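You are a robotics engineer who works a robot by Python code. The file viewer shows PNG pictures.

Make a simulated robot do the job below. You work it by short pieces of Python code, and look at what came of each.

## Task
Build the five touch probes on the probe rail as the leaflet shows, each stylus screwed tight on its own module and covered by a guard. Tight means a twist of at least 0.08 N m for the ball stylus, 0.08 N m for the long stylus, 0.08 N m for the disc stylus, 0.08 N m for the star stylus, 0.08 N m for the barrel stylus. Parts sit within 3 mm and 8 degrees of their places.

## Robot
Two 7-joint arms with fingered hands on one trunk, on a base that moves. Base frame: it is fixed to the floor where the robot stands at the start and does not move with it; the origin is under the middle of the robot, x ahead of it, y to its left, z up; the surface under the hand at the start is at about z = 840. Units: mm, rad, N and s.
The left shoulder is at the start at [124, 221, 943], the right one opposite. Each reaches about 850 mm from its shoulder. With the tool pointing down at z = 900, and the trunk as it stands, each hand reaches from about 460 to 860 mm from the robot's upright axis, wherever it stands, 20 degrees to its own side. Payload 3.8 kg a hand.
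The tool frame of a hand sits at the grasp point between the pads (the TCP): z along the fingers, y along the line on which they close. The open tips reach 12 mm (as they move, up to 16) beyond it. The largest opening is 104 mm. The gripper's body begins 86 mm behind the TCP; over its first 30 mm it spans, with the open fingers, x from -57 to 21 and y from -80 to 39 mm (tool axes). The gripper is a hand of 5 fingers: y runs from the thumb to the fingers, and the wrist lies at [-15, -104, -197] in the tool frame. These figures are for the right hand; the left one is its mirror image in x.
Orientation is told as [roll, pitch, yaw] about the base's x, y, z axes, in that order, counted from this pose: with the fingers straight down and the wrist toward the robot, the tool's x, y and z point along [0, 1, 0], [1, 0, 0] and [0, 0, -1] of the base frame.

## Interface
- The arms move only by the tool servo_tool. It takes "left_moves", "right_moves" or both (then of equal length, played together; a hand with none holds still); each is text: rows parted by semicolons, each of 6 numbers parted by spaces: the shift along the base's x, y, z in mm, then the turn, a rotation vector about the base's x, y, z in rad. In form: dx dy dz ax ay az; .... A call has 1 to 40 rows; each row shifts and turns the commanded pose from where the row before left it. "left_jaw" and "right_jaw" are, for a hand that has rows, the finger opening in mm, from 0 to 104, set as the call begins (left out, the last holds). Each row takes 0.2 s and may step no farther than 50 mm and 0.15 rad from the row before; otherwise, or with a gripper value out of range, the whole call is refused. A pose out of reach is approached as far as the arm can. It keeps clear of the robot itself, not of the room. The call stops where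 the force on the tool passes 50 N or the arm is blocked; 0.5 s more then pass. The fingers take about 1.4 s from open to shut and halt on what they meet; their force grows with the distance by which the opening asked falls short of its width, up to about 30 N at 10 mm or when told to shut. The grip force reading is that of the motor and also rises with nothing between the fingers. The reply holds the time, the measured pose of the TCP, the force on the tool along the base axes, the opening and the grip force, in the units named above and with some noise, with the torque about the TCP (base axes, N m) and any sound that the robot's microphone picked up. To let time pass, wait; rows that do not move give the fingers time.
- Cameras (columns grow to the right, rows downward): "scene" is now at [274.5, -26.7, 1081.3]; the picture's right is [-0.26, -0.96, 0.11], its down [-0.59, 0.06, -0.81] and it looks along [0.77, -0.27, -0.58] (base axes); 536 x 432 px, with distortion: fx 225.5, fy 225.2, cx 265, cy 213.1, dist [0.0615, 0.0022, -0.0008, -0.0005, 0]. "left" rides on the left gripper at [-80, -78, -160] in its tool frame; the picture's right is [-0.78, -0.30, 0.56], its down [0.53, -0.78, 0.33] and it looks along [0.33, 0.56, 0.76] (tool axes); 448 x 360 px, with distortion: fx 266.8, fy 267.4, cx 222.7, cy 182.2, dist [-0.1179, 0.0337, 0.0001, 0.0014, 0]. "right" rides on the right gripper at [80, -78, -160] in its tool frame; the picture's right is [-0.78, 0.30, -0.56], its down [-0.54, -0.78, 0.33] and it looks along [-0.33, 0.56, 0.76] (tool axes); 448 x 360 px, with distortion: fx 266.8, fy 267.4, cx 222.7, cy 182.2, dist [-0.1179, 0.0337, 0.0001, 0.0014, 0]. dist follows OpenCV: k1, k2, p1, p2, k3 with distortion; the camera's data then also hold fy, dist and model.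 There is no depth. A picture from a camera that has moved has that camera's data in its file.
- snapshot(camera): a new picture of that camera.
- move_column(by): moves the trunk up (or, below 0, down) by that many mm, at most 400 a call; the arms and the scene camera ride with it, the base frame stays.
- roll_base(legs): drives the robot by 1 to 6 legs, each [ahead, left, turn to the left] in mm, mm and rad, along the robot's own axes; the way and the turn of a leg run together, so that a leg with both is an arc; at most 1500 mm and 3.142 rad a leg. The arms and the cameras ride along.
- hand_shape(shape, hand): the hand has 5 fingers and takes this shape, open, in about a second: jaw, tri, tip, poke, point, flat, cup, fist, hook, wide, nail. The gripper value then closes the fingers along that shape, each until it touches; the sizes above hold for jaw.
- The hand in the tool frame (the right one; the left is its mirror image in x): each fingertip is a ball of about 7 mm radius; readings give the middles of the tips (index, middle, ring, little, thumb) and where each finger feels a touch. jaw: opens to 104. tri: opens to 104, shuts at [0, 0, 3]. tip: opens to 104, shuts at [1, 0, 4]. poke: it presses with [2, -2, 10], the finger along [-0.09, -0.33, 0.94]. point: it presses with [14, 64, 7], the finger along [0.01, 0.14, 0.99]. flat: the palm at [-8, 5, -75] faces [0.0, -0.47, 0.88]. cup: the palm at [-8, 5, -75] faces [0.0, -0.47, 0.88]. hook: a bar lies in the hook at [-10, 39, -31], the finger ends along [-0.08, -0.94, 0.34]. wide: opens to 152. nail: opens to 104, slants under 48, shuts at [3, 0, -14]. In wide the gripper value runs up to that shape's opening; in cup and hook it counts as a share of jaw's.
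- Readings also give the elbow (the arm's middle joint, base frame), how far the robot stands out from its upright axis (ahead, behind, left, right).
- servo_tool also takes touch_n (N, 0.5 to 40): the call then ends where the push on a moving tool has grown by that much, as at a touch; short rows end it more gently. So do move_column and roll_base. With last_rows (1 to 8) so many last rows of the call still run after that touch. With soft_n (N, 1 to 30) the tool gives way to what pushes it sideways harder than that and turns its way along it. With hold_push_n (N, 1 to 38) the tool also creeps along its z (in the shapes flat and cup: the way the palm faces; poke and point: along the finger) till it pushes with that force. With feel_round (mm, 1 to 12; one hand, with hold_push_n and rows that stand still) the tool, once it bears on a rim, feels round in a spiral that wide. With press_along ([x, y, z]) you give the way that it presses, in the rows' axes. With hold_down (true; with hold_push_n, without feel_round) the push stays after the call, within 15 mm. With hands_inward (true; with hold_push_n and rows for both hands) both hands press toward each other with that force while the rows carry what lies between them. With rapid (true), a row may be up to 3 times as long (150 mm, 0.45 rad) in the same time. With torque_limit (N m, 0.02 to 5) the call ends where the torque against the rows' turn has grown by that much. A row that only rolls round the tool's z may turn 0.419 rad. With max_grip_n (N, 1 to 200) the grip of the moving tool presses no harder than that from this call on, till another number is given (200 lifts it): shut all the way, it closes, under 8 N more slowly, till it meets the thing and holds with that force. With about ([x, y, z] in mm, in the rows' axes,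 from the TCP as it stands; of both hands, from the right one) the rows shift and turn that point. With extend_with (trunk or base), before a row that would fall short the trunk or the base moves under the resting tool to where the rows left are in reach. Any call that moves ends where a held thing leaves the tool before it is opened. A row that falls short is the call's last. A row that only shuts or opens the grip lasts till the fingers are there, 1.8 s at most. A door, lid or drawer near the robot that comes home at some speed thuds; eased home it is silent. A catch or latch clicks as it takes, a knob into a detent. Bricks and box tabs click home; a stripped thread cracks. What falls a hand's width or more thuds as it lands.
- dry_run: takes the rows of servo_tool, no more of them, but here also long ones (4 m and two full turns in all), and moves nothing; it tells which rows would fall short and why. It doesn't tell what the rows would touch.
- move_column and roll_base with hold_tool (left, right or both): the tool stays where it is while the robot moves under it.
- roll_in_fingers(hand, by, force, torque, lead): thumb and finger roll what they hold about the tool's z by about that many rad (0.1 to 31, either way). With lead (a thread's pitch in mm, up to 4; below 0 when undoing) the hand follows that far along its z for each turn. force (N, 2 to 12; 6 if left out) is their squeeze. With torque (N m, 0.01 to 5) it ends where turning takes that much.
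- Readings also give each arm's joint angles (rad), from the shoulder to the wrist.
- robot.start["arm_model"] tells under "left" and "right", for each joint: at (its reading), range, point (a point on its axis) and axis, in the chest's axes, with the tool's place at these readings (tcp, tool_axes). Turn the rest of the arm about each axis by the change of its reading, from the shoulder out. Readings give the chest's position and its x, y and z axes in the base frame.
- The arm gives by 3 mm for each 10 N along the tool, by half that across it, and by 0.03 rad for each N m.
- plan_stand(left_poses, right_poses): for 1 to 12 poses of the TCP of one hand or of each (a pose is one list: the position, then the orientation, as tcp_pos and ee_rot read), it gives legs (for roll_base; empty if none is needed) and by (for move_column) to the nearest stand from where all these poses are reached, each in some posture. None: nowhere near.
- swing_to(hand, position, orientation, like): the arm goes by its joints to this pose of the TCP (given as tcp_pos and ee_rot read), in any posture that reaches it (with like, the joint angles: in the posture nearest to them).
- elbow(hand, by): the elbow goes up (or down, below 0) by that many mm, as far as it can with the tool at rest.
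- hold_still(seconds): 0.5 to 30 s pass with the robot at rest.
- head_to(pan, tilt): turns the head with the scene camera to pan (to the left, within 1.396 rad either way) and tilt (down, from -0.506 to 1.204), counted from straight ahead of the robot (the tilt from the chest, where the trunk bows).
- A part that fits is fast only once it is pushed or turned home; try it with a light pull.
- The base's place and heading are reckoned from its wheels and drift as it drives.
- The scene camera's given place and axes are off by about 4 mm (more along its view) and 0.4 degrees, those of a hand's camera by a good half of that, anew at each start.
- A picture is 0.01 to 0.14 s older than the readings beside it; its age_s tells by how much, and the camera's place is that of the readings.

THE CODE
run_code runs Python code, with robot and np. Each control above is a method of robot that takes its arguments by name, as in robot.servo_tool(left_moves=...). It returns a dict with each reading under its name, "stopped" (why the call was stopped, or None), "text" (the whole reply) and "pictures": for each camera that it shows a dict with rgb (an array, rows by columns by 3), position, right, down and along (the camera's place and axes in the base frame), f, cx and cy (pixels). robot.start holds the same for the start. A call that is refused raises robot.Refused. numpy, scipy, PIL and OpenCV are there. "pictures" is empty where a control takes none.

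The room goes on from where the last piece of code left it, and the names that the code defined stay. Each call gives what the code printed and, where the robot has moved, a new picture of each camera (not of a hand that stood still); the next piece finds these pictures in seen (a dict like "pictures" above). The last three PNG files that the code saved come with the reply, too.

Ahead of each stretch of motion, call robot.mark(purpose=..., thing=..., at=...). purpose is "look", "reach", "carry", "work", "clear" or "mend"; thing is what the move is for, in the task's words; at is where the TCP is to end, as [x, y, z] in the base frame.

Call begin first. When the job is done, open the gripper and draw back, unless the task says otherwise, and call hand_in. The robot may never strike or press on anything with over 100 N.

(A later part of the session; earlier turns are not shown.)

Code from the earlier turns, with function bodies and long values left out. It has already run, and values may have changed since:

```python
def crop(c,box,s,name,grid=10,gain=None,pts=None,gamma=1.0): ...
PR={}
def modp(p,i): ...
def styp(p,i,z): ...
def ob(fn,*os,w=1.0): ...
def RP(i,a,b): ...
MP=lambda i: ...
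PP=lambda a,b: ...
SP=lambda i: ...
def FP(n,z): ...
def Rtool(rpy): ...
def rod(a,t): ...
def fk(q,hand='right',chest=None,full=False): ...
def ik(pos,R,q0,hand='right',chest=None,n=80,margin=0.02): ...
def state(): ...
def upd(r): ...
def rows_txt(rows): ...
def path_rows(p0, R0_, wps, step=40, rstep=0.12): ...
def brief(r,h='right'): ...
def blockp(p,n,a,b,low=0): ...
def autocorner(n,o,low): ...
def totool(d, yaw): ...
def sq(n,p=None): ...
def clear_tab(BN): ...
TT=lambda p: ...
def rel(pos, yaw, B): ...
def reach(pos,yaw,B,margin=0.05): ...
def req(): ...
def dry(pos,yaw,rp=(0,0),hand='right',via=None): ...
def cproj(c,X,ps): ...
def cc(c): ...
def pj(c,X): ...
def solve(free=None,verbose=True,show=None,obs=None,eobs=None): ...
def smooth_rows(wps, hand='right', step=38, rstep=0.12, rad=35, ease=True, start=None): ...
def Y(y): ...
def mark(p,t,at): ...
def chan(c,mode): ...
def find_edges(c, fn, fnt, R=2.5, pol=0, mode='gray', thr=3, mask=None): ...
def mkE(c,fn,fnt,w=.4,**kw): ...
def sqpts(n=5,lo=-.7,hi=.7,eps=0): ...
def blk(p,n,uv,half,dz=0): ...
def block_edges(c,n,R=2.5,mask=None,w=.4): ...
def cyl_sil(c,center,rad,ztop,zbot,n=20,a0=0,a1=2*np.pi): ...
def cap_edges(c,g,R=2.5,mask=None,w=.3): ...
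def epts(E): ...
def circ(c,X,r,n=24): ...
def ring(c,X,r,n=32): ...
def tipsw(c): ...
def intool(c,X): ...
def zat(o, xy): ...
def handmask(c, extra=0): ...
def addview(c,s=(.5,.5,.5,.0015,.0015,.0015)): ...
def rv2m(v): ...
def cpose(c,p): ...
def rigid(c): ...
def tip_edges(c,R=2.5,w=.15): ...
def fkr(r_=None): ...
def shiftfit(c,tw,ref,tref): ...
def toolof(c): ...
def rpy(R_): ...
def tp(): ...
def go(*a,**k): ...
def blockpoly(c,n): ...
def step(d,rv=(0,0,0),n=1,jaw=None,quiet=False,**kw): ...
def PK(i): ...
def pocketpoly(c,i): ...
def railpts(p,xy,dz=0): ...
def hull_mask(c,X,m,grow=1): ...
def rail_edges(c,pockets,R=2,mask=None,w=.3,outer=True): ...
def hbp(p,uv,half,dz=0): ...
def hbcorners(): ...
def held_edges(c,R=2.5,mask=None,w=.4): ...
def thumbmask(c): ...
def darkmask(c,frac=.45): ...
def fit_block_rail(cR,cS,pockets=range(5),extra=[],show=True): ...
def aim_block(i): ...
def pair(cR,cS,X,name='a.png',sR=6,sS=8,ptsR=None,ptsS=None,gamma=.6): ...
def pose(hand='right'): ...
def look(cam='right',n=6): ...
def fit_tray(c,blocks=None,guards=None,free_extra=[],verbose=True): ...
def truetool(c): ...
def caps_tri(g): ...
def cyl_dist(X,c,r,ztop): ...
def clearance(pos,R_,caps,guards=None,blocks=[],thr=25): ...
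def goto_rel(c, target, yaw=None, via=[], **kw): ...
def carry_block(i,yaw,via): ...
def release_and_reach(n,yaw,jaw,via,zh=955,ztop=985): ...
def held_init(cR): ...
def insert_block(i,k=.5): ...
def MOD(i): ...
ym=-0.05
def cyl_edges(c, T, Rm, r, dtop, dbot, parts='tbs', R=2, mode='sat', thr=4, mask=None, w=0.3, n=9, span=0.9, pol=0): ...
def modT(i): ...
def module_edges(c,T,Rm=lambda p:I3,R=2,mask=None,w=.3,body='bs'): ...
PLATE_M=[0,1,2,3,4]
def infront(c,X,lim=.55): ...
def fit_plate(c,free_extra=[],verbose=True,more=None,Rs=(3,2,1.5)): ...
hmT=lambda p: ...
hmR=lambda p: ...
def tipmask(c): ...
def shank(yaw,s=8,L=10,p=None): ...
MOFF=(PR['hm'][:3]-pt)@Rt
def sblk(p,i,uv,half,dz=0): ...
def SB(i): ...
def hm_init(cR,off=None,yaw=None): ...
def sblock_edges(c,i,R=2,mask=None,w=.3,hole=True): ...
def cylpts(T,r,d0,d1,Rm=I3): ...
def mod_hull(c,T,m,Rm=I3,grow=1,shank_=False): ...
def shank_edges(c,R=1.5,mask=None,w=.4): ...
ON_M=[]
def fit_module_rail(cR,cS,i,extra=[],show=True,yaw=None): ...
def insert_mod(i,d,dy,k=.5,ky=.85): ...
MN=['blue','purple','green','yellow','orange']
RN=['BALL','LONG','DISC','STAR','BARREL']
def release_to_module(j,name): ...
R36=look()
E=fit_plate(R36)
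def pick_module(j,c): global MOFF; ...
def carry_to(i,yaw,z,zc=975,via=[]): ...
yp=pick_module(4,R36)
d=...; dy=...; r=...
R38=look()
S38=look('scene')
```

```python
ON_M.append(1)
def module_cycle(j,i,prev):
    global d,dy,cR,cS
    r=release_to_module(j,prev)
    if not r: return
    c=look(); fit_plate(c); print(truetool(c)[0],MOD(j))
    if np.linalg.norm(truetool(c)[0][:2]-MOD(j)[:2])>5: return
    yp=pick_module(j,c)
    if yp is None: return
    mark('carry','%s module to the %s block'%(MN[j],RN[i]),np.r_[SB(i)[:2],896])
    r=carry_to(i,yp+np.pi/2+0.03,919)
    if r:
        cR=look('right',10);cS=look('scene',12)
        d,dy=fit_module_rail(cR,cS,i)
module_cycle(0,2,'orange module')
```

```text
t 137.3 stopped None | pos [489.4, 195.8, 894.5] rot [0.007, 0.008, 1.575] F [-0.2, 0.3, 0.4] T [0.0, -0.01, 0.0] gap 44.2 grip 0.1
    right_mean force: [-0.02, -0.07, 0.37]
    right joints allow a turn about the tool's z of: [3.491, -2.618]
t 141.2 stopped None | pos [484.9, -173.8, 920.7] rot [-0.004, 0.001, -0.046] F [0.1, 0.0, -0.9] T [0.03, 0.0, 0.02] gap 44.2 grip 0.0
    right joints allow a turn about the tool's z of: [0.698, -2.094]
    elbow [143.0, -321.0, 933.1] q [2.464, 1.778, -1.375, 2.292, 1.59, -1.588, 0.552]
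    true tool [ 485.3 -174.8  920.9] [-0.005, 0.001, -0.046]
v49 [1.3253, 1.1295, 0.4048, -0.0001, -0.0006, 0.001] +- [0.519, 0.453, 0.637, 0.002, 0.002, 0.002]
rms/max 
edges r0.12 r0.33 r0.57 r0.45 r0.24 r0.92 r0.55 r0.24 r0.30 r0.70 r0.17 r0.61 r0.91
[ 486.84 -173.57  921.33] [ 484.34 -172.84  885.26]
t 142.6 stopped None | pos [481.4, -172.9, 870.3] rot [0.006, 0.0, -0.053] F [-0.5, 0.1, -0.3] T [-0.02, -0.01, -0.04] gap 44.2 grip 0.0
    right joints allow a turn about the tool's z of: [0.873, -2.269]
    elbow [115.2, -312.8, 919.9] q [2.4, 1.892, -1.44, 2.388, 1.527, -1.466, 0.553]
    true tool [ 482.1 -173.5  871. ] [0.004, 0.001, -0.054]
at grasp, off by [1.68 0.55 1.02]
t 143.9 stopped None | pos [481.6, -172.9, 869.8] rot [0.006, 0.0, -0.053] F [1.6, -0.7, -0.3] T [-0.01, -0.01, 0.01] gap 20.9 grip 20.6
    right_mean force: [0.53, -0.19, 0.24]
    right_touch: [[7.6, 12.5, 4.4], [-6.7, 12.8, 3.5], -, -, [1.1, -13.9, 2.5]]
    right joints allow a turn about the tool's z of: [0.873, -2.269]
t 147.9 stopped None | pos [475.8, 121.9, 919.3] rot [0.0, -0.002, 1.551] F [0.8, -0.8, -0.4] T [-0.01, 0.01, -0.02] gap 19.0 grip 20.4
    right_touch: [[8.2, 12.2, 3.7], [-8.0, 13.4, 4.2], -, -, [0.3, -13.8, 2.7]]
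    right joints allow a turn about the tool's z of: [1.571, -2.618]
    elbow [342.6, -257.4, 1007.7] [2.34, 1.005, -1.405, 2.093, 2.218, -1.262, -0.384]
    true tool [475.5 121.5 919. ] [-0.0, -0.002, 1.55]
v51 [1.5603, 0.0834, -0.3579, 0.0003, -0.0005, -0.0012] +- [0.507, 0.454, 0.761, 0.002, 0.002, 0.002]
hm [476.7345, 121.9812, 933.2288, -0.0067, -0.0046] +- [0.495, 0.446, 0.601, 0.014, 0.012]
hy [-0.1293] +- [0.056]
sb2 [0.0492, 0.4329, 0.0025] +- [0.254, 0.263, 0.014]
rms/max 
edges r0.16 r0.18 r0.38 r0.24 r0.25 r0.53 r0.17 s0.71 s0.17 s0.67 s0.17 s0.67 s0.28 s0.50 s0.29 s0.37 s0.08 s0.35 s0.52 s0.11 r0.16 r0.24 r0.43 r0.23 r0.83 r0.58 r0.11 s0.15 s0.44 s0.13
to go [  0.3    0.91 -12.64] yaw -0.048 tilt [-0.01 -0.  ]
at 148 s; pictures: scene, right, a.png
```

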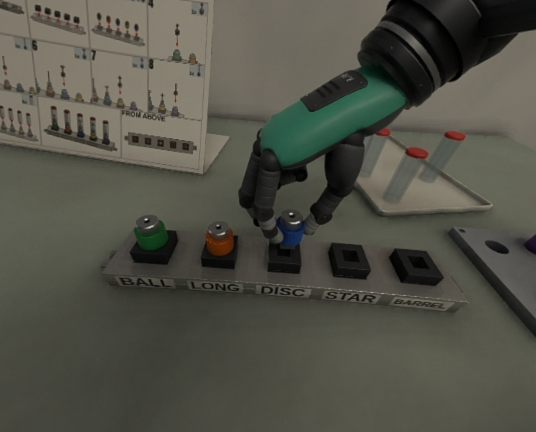

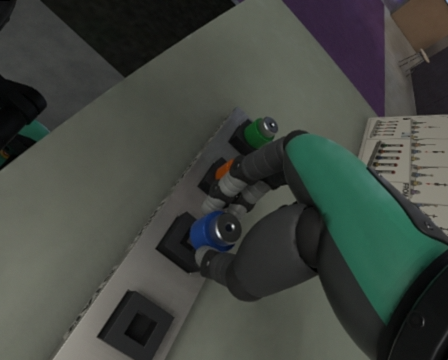

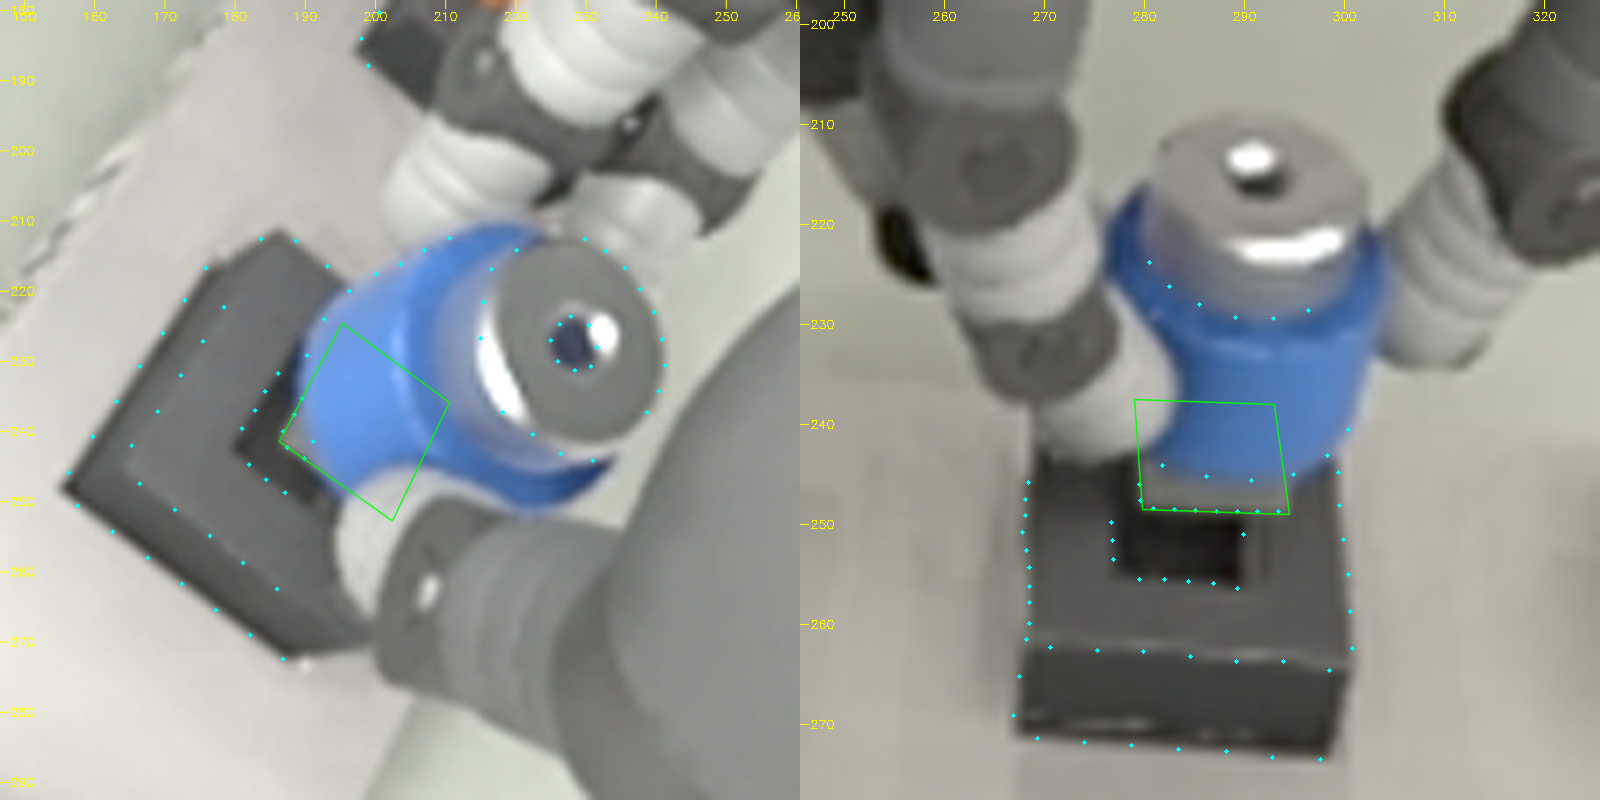

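```python
dep=insert_mod(2,d,dy)
R38=look();S38=look('scene'); pair(R38,S38,SB(2)+[0,0,12],sR=7,sS=10)
```

```text
t 150.4 stopped stopped in row 10 (right hand): the force on the tool changed by as much as was asked; the commanded pose now lies on the row's line, as far along as the tool got | pos [476.7, 120.8, 895.0] rot [0.002, -0.002, 1.515] F [-1.3, 0.5, 1.0] T [0.03, 0.0, -0.01] gap 20.1 grip 20.1
    right_touch: [[6.9, 12.3, 3.5], [-7.7, 13.1, 2.7], -, -, [1.0, -14.2, 2.0]]
    right joints allow a turn about the tool's z of: [3.316, -2.618]
    stopped in row 10 (right hand): the force on the tool changed by as much as was asked; the commanded pose now lies on the row's line, as far along as the tool got
    true tool [475.8 121.1 895.1] [0.001, -0.002, 1.515]
depth in hole 11.2 [336.8, -264.8, 1001.3]
at 150 s; pictures: scene, right, a.png
```

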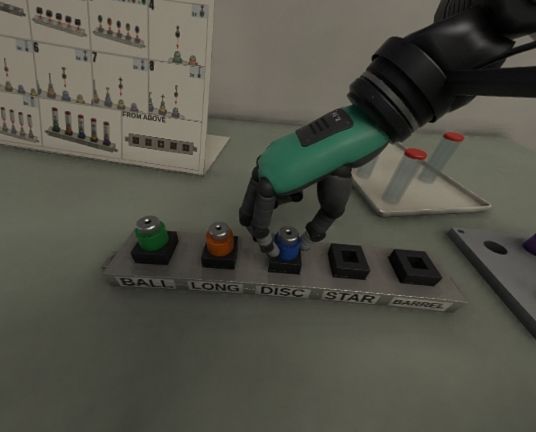

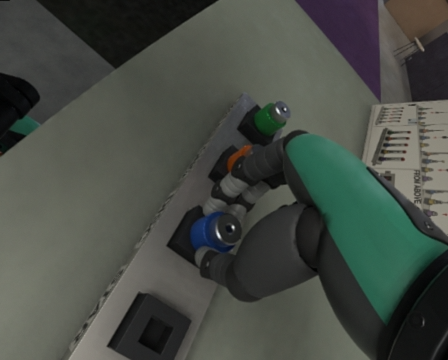

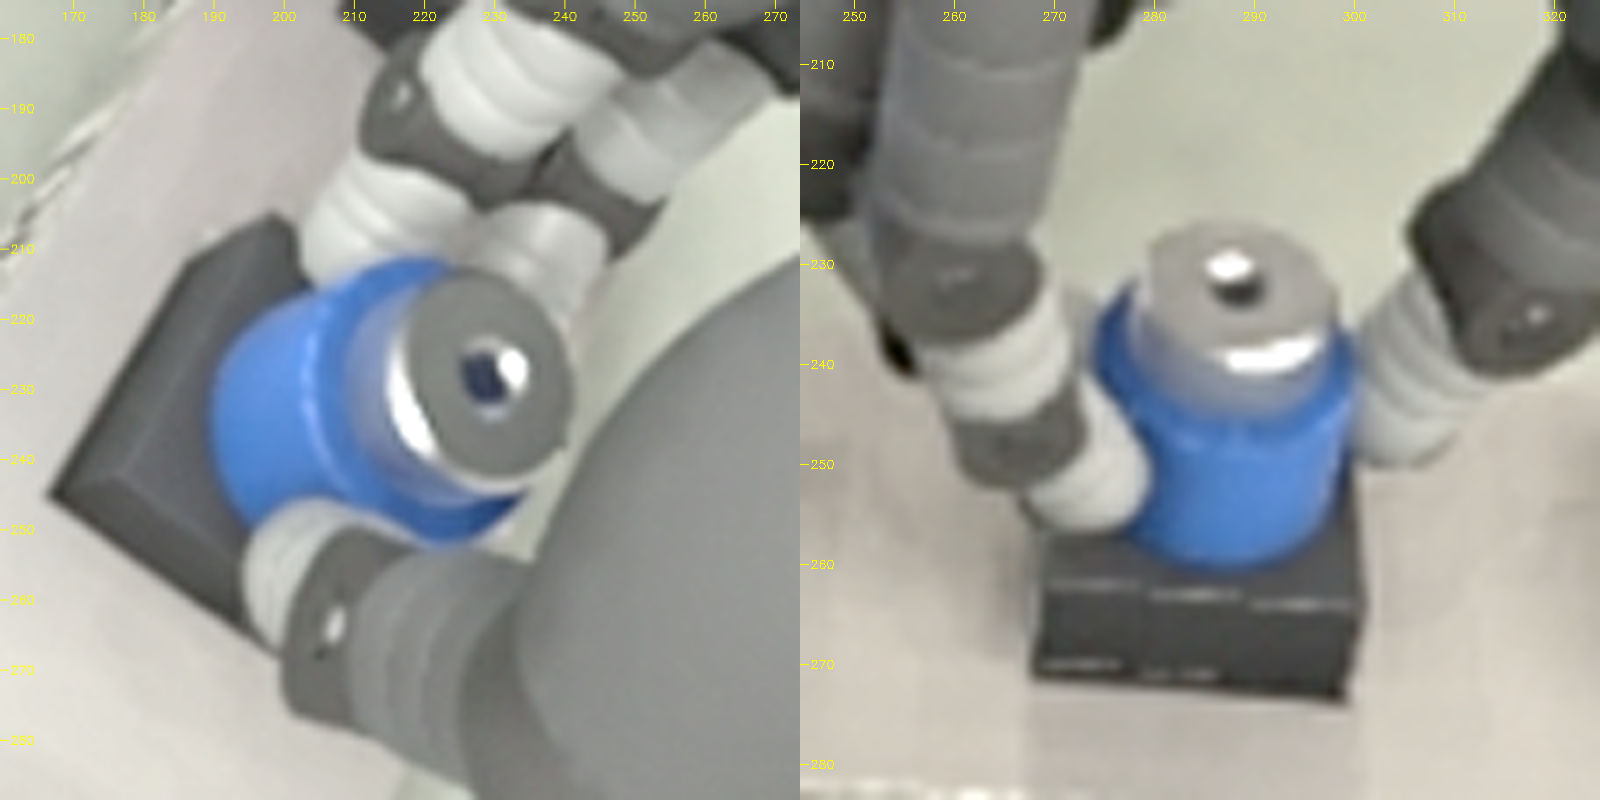

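```python
ON_M.append(2)
module_cycle(3,3,'blue module')
```

```text
t 152.1 stopped None | pos [477.9, 121.3, 895.0] rot [0.0, -0.003, 1.512] F [0.3, 0.1, -0.2] T [0.01, 0.0, 0.0] gap 44.5 grip 0.2
    right_mean force: [-0.31, 0.22, 0.65]
    right joints allow a turn about the tool's z of: [3.316, -2.618]
t 155.8 stopped None | pos [459.5, -318.4, 920.0] rot [0.0, -0.006, -0.058] F [1.0, 1.1, -1.1] T [-0.02, -0.01, -0.02] gap 44.5 grip 0.0
    right joints allow a turn about the tool's z of: [1.047, -1.396]
    elbow [96.7, -307.4, 907.4] q [2.443, 1.957, -1.325, 1.979, 1.628, -1.597, 0.08]
    true tool [ 459.3 -318.6  920. ] [0.001, -0.006, -0.059]
v53 [0.049, 0.6096, 0.5401, 0.0001, -0.0001, 0.0004] +- [0.457, 0.445, 0.564, 0.002, 0.002, 0.002]
rms/max 
edges r0.21 r0.55 r0.47 r0.59 r0.28 r0.35 r0.19 r0.65 r0.35 r0.21 r0.75 r0.69
[ 459.43 -317.96  920.54] [ 457.77 -320.15  885.26]
t 157.2 stopped None | pos [455.6, -322.0, 871.0] rot [0.002, -0.004, -0.049] F [0.1, 0.2, 0.0] T [-0.01, -0.01, 0.0] gap 44.5 grip 0.0
    right joints allow a turn about the tool's z of: [1.396, -1.571]
    elbow [74.4, -302.9, 896.9] q [2.436, 2.059, -1.45, 2.046, 1.599, -1.475, 0.033]
    true tool [ 455.8 -322.4  872.1] [0.001, -0.003, -0.049]
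at grasp, off by [ 1.09  1.88 -1.08]
t 157.8 stopped None | pos [456.7, -320.0, 870.0] rot [0.002, -0.004, -0.049] F [0.2, 0.4, 0.5] T [0.04, -0.02, 0.01] gap 44.5 grip 0.0
    right joints allow a turn about the tool's z of: [1.396, -1.571]
    true tool [ 457.3 -320.5  870.4] [0.001, -0.003, -0.049]
now off by [ 0.39 -0.39  0.37]
t 159.1 stopped None | pos [457.1, -320.1, 869.6] rot [0.002, -0.002, -0.049] F [-0.3, 0.2, -0.6] T [0.02, 0.01, 0.0] gap 21.8 grip 19.9
    right_mean force: [0.17, -0.16, 0.19]
    right_touch: [[7.0, 11.8, 4.1], [-6.7, 12.6, 2.6], -, -, [0.4, -14.2, 2.0]]
    right joints allow a turn about the tool's z of: [1.396, -1.571]
t 163.1 stopped None | pos [463.3, 52.0, 921.7] rot [0.003, 0.006, 1.554] F [0.0, 1.3, -0.4] T [0.01, 0.0, 0.0] gap 21.1 grip 20.3
    right_touch: [[6.3, 12.1, 3.9], [-7.7, 12.6, 3.2], -, -, [0.6, -13.2, 2.2]]
    right joints allow a turn about the tool's z of: [1.745, -2.443]
    elbow [293.0, -292.7, 991.1] [2.311, 1.22, -1.363, 2.136, 2.288, -1.379, -0.518]
    true tool [463.6  52.1 922. ] [0.003, 0.006, 1.552]
v56 [0.9576, 0.0785, -0.4321, 0.0002, -0.0003, 0.0004] +- [0.487, 0.441, 0.725, 0.002, 0.002, 0.002]
hm [464.6964, 52.5668, 936.3684, -0.0003, -0.0055] +- [0.434, 0.436, 0.529, 0.015, 0.012]
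hy [-0.1232] +- [0.055]
sb3 [0.3065, 0.0093, 0.0014] +- [0.248, 0.244, 0.013]
rms/max 
edges r0.55 r0.19 r1.16 r0.38 r0.34 r0.36 r0.32 r0.50 r0.56 r0.36 s0.88 s0.31 s0.45 s0.49 s0.47 s0.45 s0.28 s0.17 s0.24 s0.20 r0.31 r0.13 r0.37 r0.20 r0.86 r0.61 r0.92 s0.16 s0.04 s0.53
to go [ -0.63  -3.02 -15.78] yaw -0.055 tilt [-0.   -0.01]
at 163 s; pictures: scene, right, a.png
```

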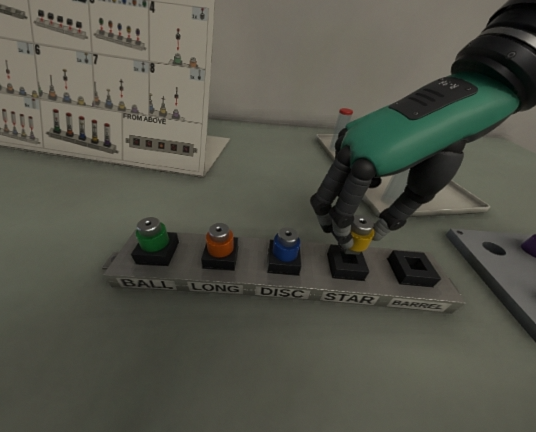

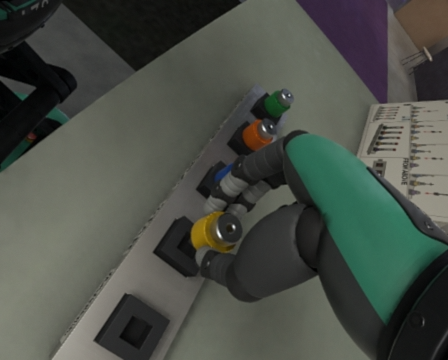

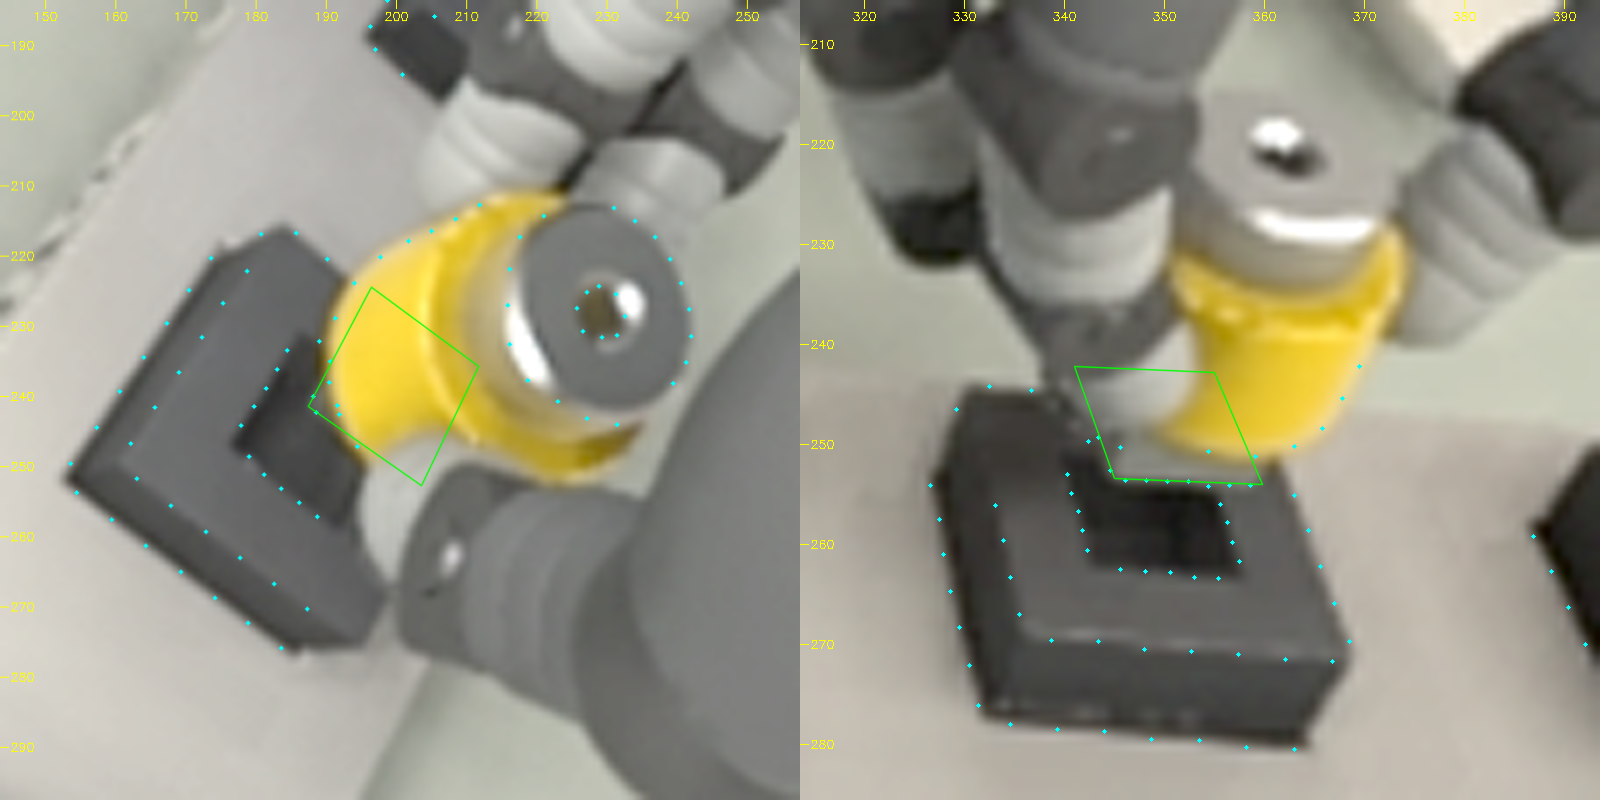

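```python
dep=insert_mod(3,d,dy)
R38=look();S38=look('scene'); pair(R38,S38,SB(3)+[0,0,12],sR=7,sS=10)
```

```text
t 165.5 stopped stopped in row 9 (right hand): the force on the tool changed by as much as was asked; the commanded pose now lies on the row's line, as far along as the tool got | pos [461.8, 47.6, 895.3] rot [0.001, 0.002, 1.506] F [0.4, 2.1, 1.4] T [0.05, 0.01, 0.02] gap 21.0 grip 20.0
    right_touch: [[7.0, 11.2, 3.7], [-7.9, 14.0, 2.6], -, -, [-0.3, -13.2, 2.7]]
    right joints allow a turn about the tool's z of: [1.047, -2.618]
    stopped in row 9 (right hand): the force on the tool changed by as much as was asked; the commanded pose now lies on the row's line, as far along as the tool got
    true tool [461.8  47.7 896.1] [0.002, 0.002, 1.505]
depth in hole 10.1 [276.7, -301.3, 983.7]
at 166 s; pictures: scene, right, a.png
```

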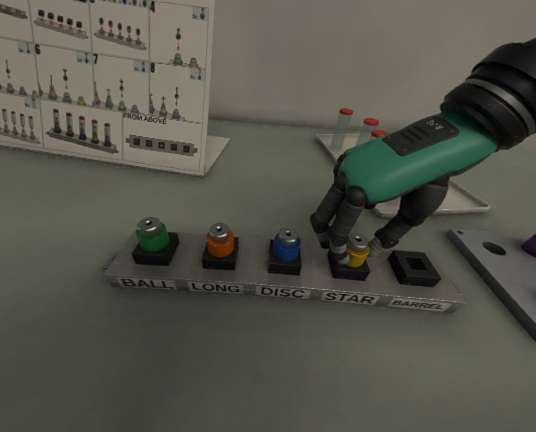

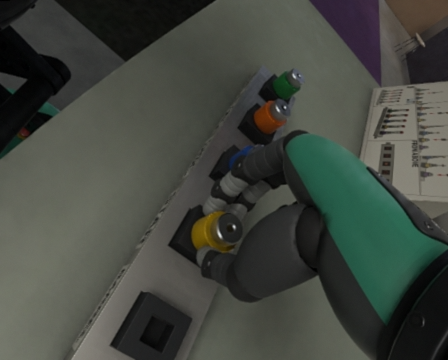

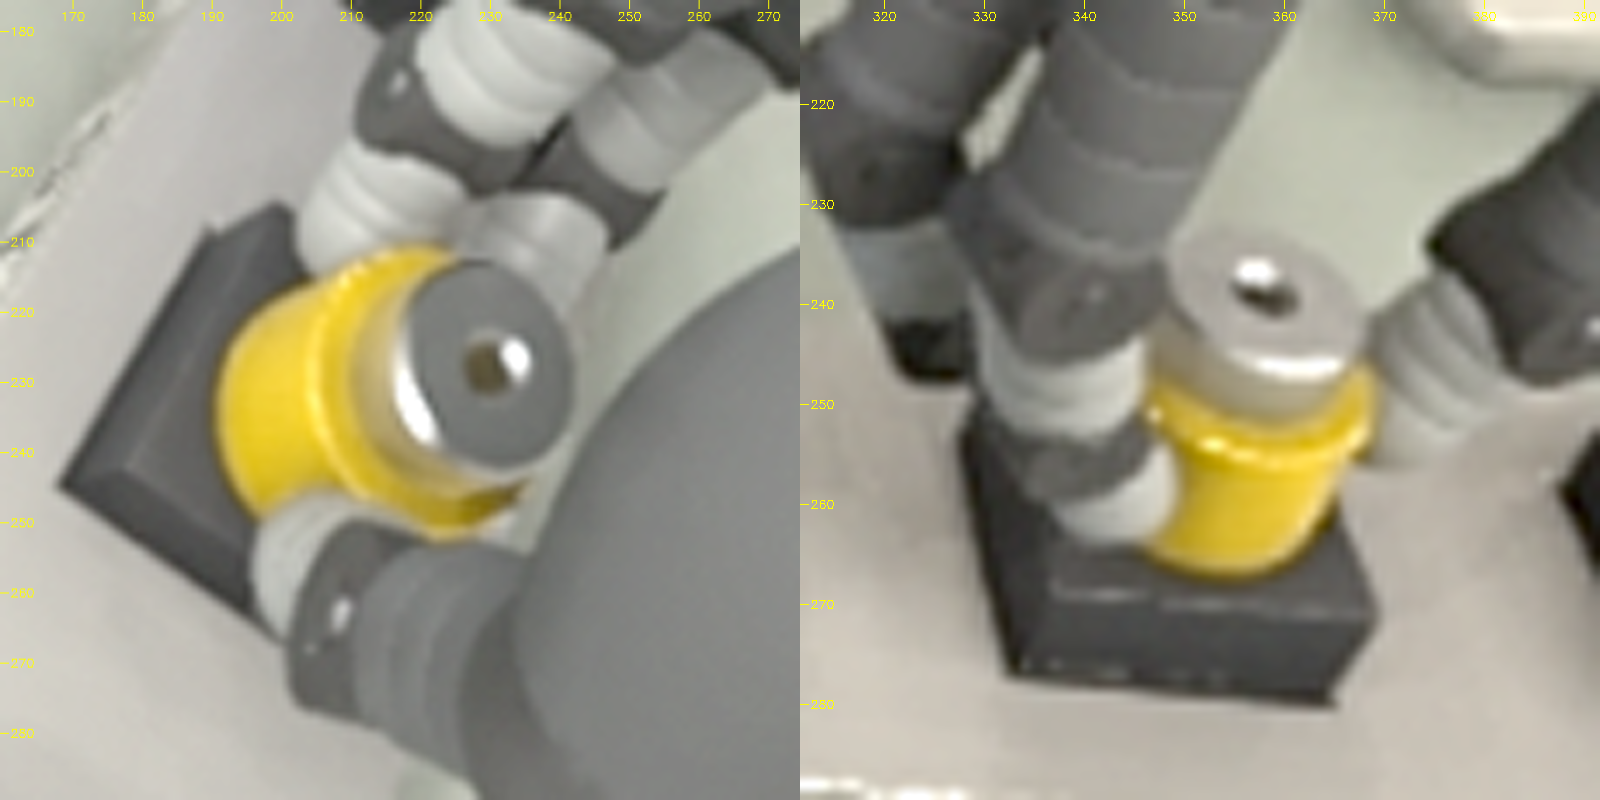

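```python
ON_M.append(3)
module_cycle(1,4,'yellow module')
```

```text
t 167.2 stopped None | pos [462.0, 46.5, 895.2] rot [0.004, 0.007, 1.504] F [0.2, 0.3, -0.5] T [0.0, 0.04, -0.02] gap 44.7 grip 0.1
    right_mean force: [0.05, 1.01, 0.4]
    right joints allow a turn about the tool's z of: [1.047, -2.618]
t 170.9 stopped None | pos [477.2, -222.6, 920.5] rot [0.004, -0.002, -0.045] F [-0.3, 0.6, 0.1] T [0.0, -0.02, 0.02] gap 44.7 grip 0.2
    right joints allow a turn about the tool's z of: [0.873, -1.745]
    elbow [117.5, -315.9, 926.6] q [2.405, 1.874, -1.325, 2.206, 1.618, -1.564, 0.38]
    true tool [ 477.3 -222.9  920.1] [0.003, -0.0, -0.046]
v58 [0.5676, 0.9874, 0.0667, 0.0006, -0.0004, 0.0003] +- [0.559, 0.603, 1.015, 0.002, 0.002, 0.002]
rms/max 
edges r0.41 r0.70 r0.87 r0.35 r0.20 r0.61
[ 477.92 -221.78  920.16] [ 475.48 -221.94  885.26]
t 172.4 stopped None | pos [474.3, -220.9, 870.9] rot [-0.004, 0.002, -0.052] F [0.4, 0.9, 0.2] T [-0.01, 0.0, 0.02] gap 44.7 grip 0.1
    right joints allow a turn about the tool's z of: [1.047, -2.094]
    elbow [85.9, -307.2, 919.6] q [2.334, 1.983, -1.403, 2.306, 1.552, -1.428, 0.377]
    true tool [ 474.2 -221.3  871. ] [-0.006, 0.002, -0.053]
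at grasp, off by [ 0.7  -0.6   1.21]
t 173.7 stopped None | pos [474.3, -220.9, 870.8] rot [-0.004, 0.002, -0.052] F [-0.6, 0.4, -0.4] T [0.03, -0.02, -0.02] gap 19.0 grip 20.2
    right_mean force: [0.16, 0.06, 0.11]
    right_touch: [[6.9, 11.7, 5.1], [-7.9, 13.2, 4.7], -, -, [0.0, -13.8, 3.9]]
    right joints allow a turn about the tool's z of: [1.047, -2.094]
t 177.7 stopped None | pos [449.6, -25.0, 919.7] rot [0.002, -0.005, 1.55] F [0.3, -0.4, -0.1] T [0.03, -0.02, 0.02] gap 18.6 grip 19.8
    right_touch: [[6.2, 12.6, 3.3], [-7.0, 12.5, 4.0], -, -, [-0.7, -13.9, 3.0]]
    right joints allow a turn about the tool's z of: [1.222, -1.745]
    elbow [234.6, -315.1, 975.1] [2.232, 1.447, -1.288, 2.136, 2.347, -1.508, -0.696]
    true tool [449.7 -25.5 919.5] [0.002, -0.004, 1.549]
v60 [1.2714, 1.316, 0.26, 0.001, -0.0005, -0.001] +- [0.575, 0.568, 0.901, 0.002, 0.002, 0.002]
hm [453.1919, -23.3116, 933.0247, -0.0054, 0.0016] +- [0.476, 0.466, 0.439, 0.016, 0.012]
hy [-0.1763] +- [0.049]
sb4 [-0.3896, -0.0636, 0.0024] +- [0.304, 0.313, 0.014]
rms/max 
edges r0.76 r0.61 r0.79 r0.43 r1.07 r0.39 r0.92 r0.37 r0.18 r0.42 r0.26 s0.49 s0.60 s0.36 s0.17 s0.23 s0.30 s0.17 r0.28 r0.35 r0.47 r0.36 r0.84 r0.49 r0.17 s0.08 s0.56
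to go [ -2.72   0.32 -12.44] yaw -0.001 tilt [-0.01  0.  ]
at 178 s; pictures: scene, right, a.png
```

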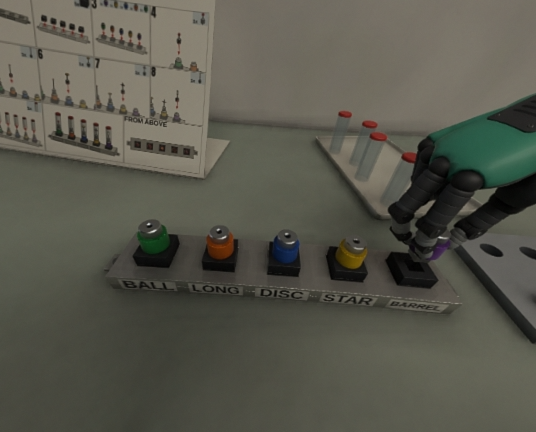

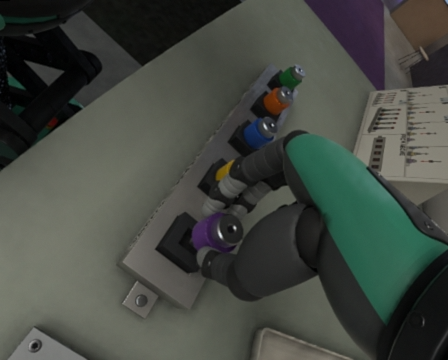

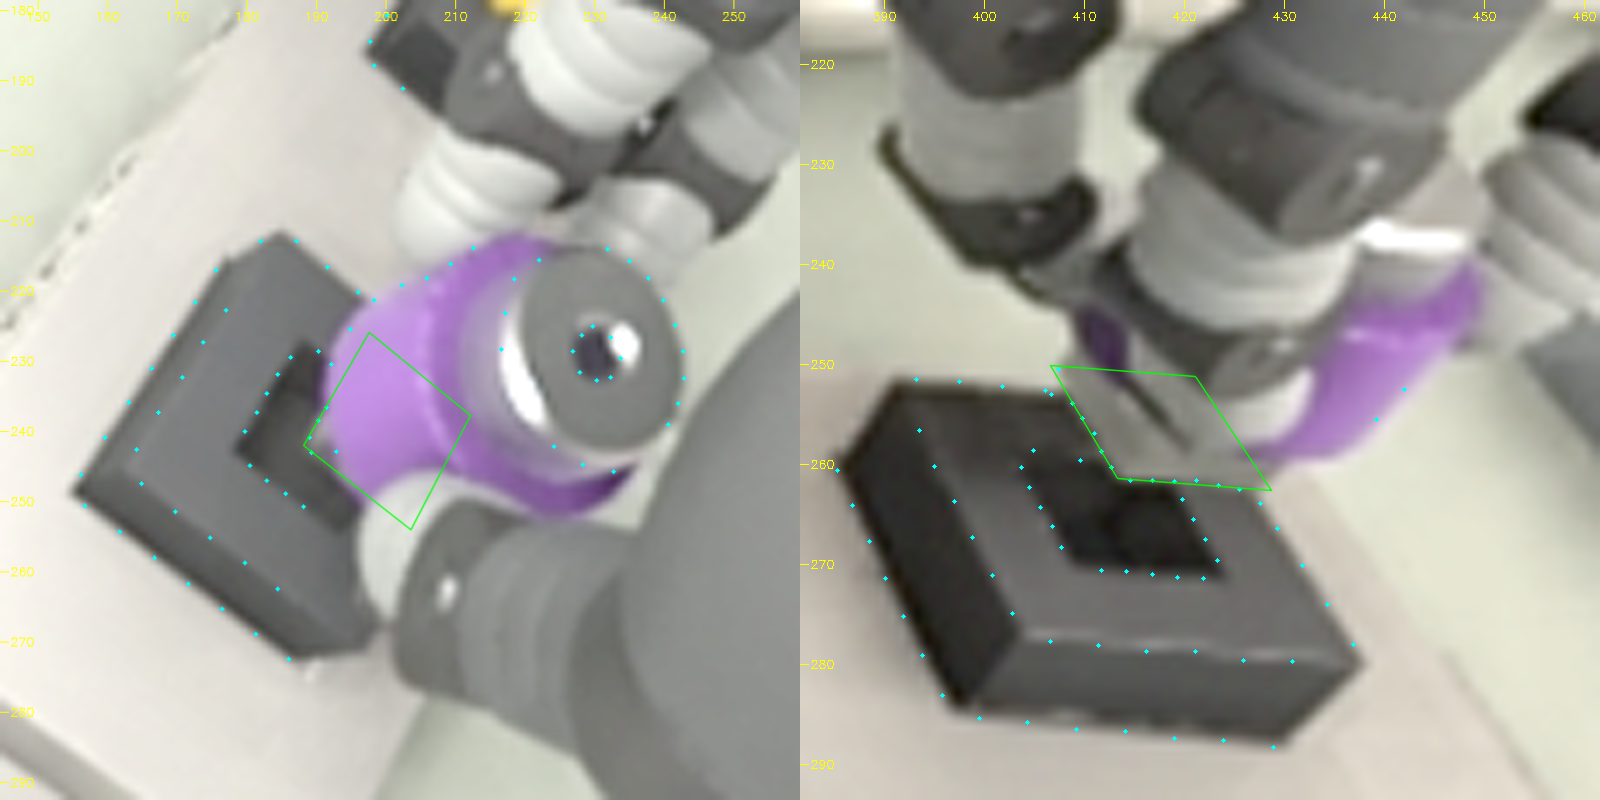

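```python
dep=insert_mod(4,d,dy)
R38=look();S38=look('scene'); pair(R38,S38,SB(4)+[0,0,12],sR=7,sS=10)
```

```text
t 180.3 stopped stopped in row 10 (right hand): the force on the tool changed by as much as was asked; the commanded pose now lies on the row's line, as far along as the tool got | pos [446.1, -23.7, 895.9] rot [0.002, -0.005, 1.55] F [0.6, 0.2, -0.7] T [-0.01, -0.02, -0.01] gap 19.0 grip 20.1
    right_touch: [[6.9, 10.3, 4.0], [-8.2, 12.4, 4.3], -, -, [-1.2, -13.7, 3.1]]
    right joints allow a turn about the tool's z of: [0.873, -2.269]
    stopped in row 10 (right hand): the force on the tool changed by as much as was asked; the commanded pose now lies on the row's line, as far along as the tool got
    true tool [445.7 -23.8 896.3] [0.002, -0.005, 1.549]
depth in hole 10.8 [222.1, -316.8, 970.8]
at 180 s; pictures: scene, right, a.png
```

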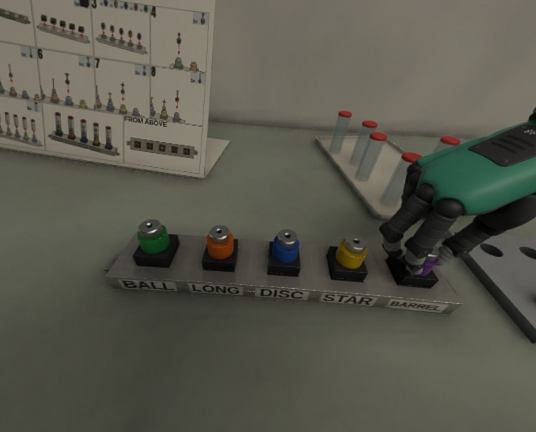

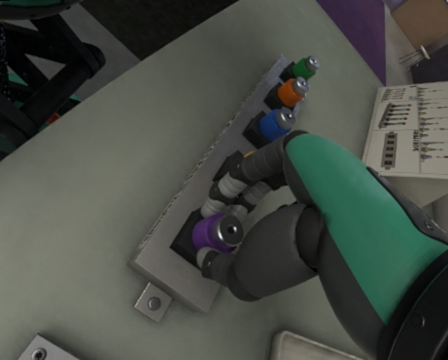

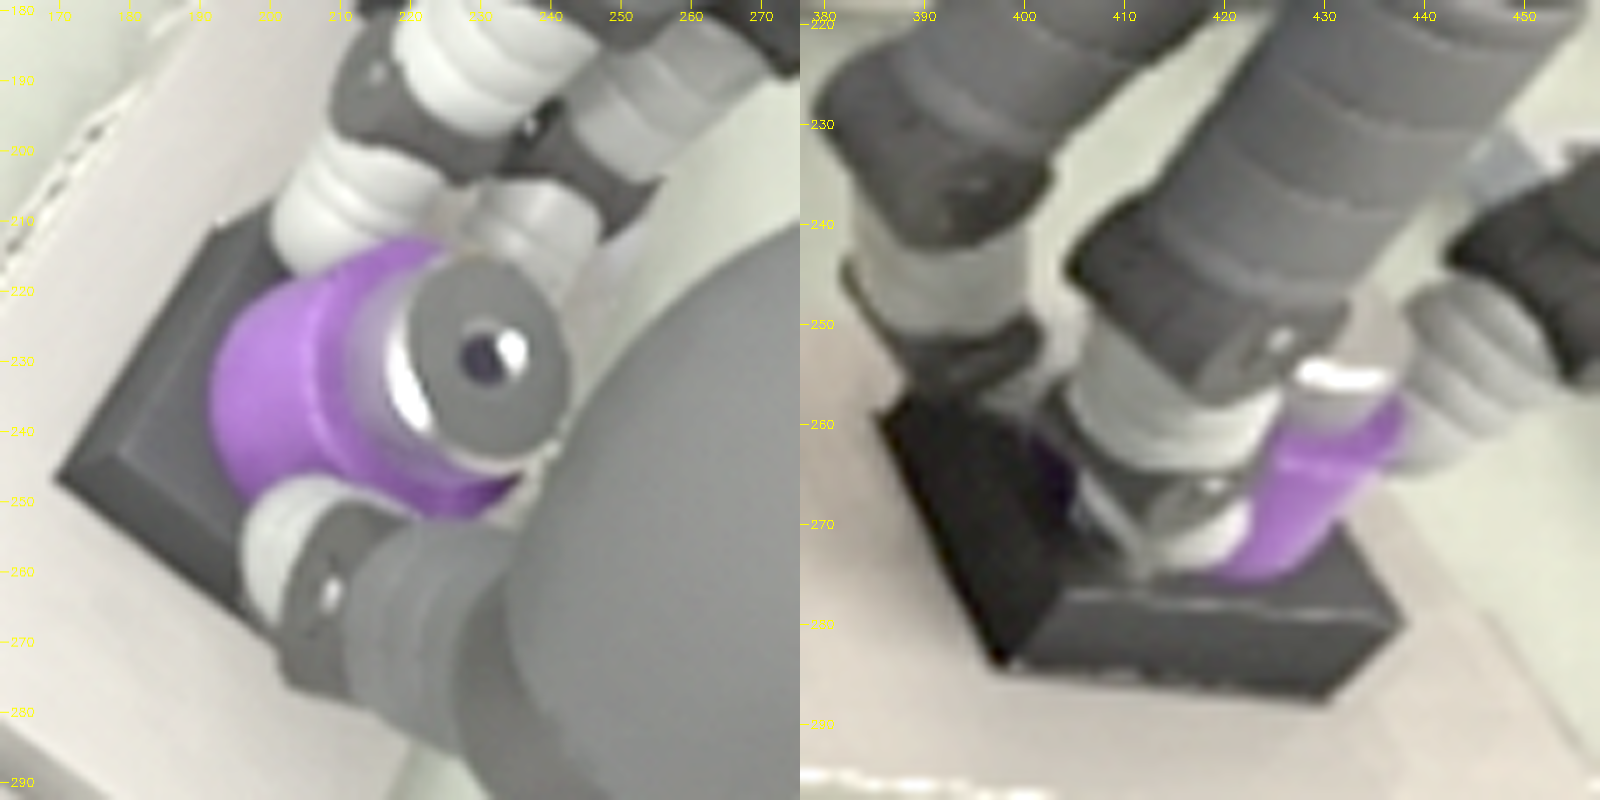

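```python
ON_M.append(4)
p_,R_=pose()
mark('clear','purple module',np.r_[p_[:2],950])
step([0,0,0],jaw=44,quiet=True)
def STY(j,z): return styp(PR,j,z)
mark('reach','ball stylus',STY(3,866))
r=go([(np.r_[p_[:2],975],R_),([440,-190,985],Y(0.75))],rad=40,rstep=.14)
r=robot.hand_shape(shape='tip',hand='right'); brief(r); print(r['right_fingertips'])
r=robot.head_to(pan=-0.62,tilt=0.25); upd(r)
R39=look('right',10);S39=look('scene',12)
crop(S39,(290,70,500,310),6,'b.png',gamma=.6,grid=20)
crop(R39,(0,90,330,360),4.6,'a.png',gamma=.7,grid=20)
```

```text
t 182.0 stopped None | pos [446.0, -24.2, 895.7] rot [0.002, -0.005, 1.548] F [0.3, -0.3, -0.2] T [-0.02, 0.0, -0.03] gap 44.3 grip 0.1
    right_mean force: [0.18, 0.04, 0.07]
    right joints allow a turn about the tool's z of: [0.873, -2.269]
t 184.5 stopped None | pos [437.3, -190.4, 983.7] rot [0.001, 0.0, 0.753] F [-0.1, -0.3, 0.0] T [-0.01, 0.0, 0.01] gap 44.3 grip 0.0
    right joints allow a turn about the tool's z of: [1.222, -0.873]
    elbow [141.6, -320.2, 950.6] q [2.321, 1.752, -1.103, 1.969, 2.133, -1.716, -0.309]
    true tool [ 437.9 -190.3  984. ] [-0.0, -0.0, 0.751]
t 185.4 stopped None | pos [437.2, -190.2, 983.8] rot [-0.001, 0.0, 0.753] F [0.3, -0.5, -0.1] T [0.01, -0.02, 0.03] gap 100.1 grip 0.2
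[[2.1, 53.4, 5.0], [-9.3, -3.1, -44.7], [-24.7, -7.0, -55.2], [-35.7, -8.9, -60.8], [1.2, -59.0, 1.2]]
at 187 s; pictures: scene, right, b.png, a.png
```

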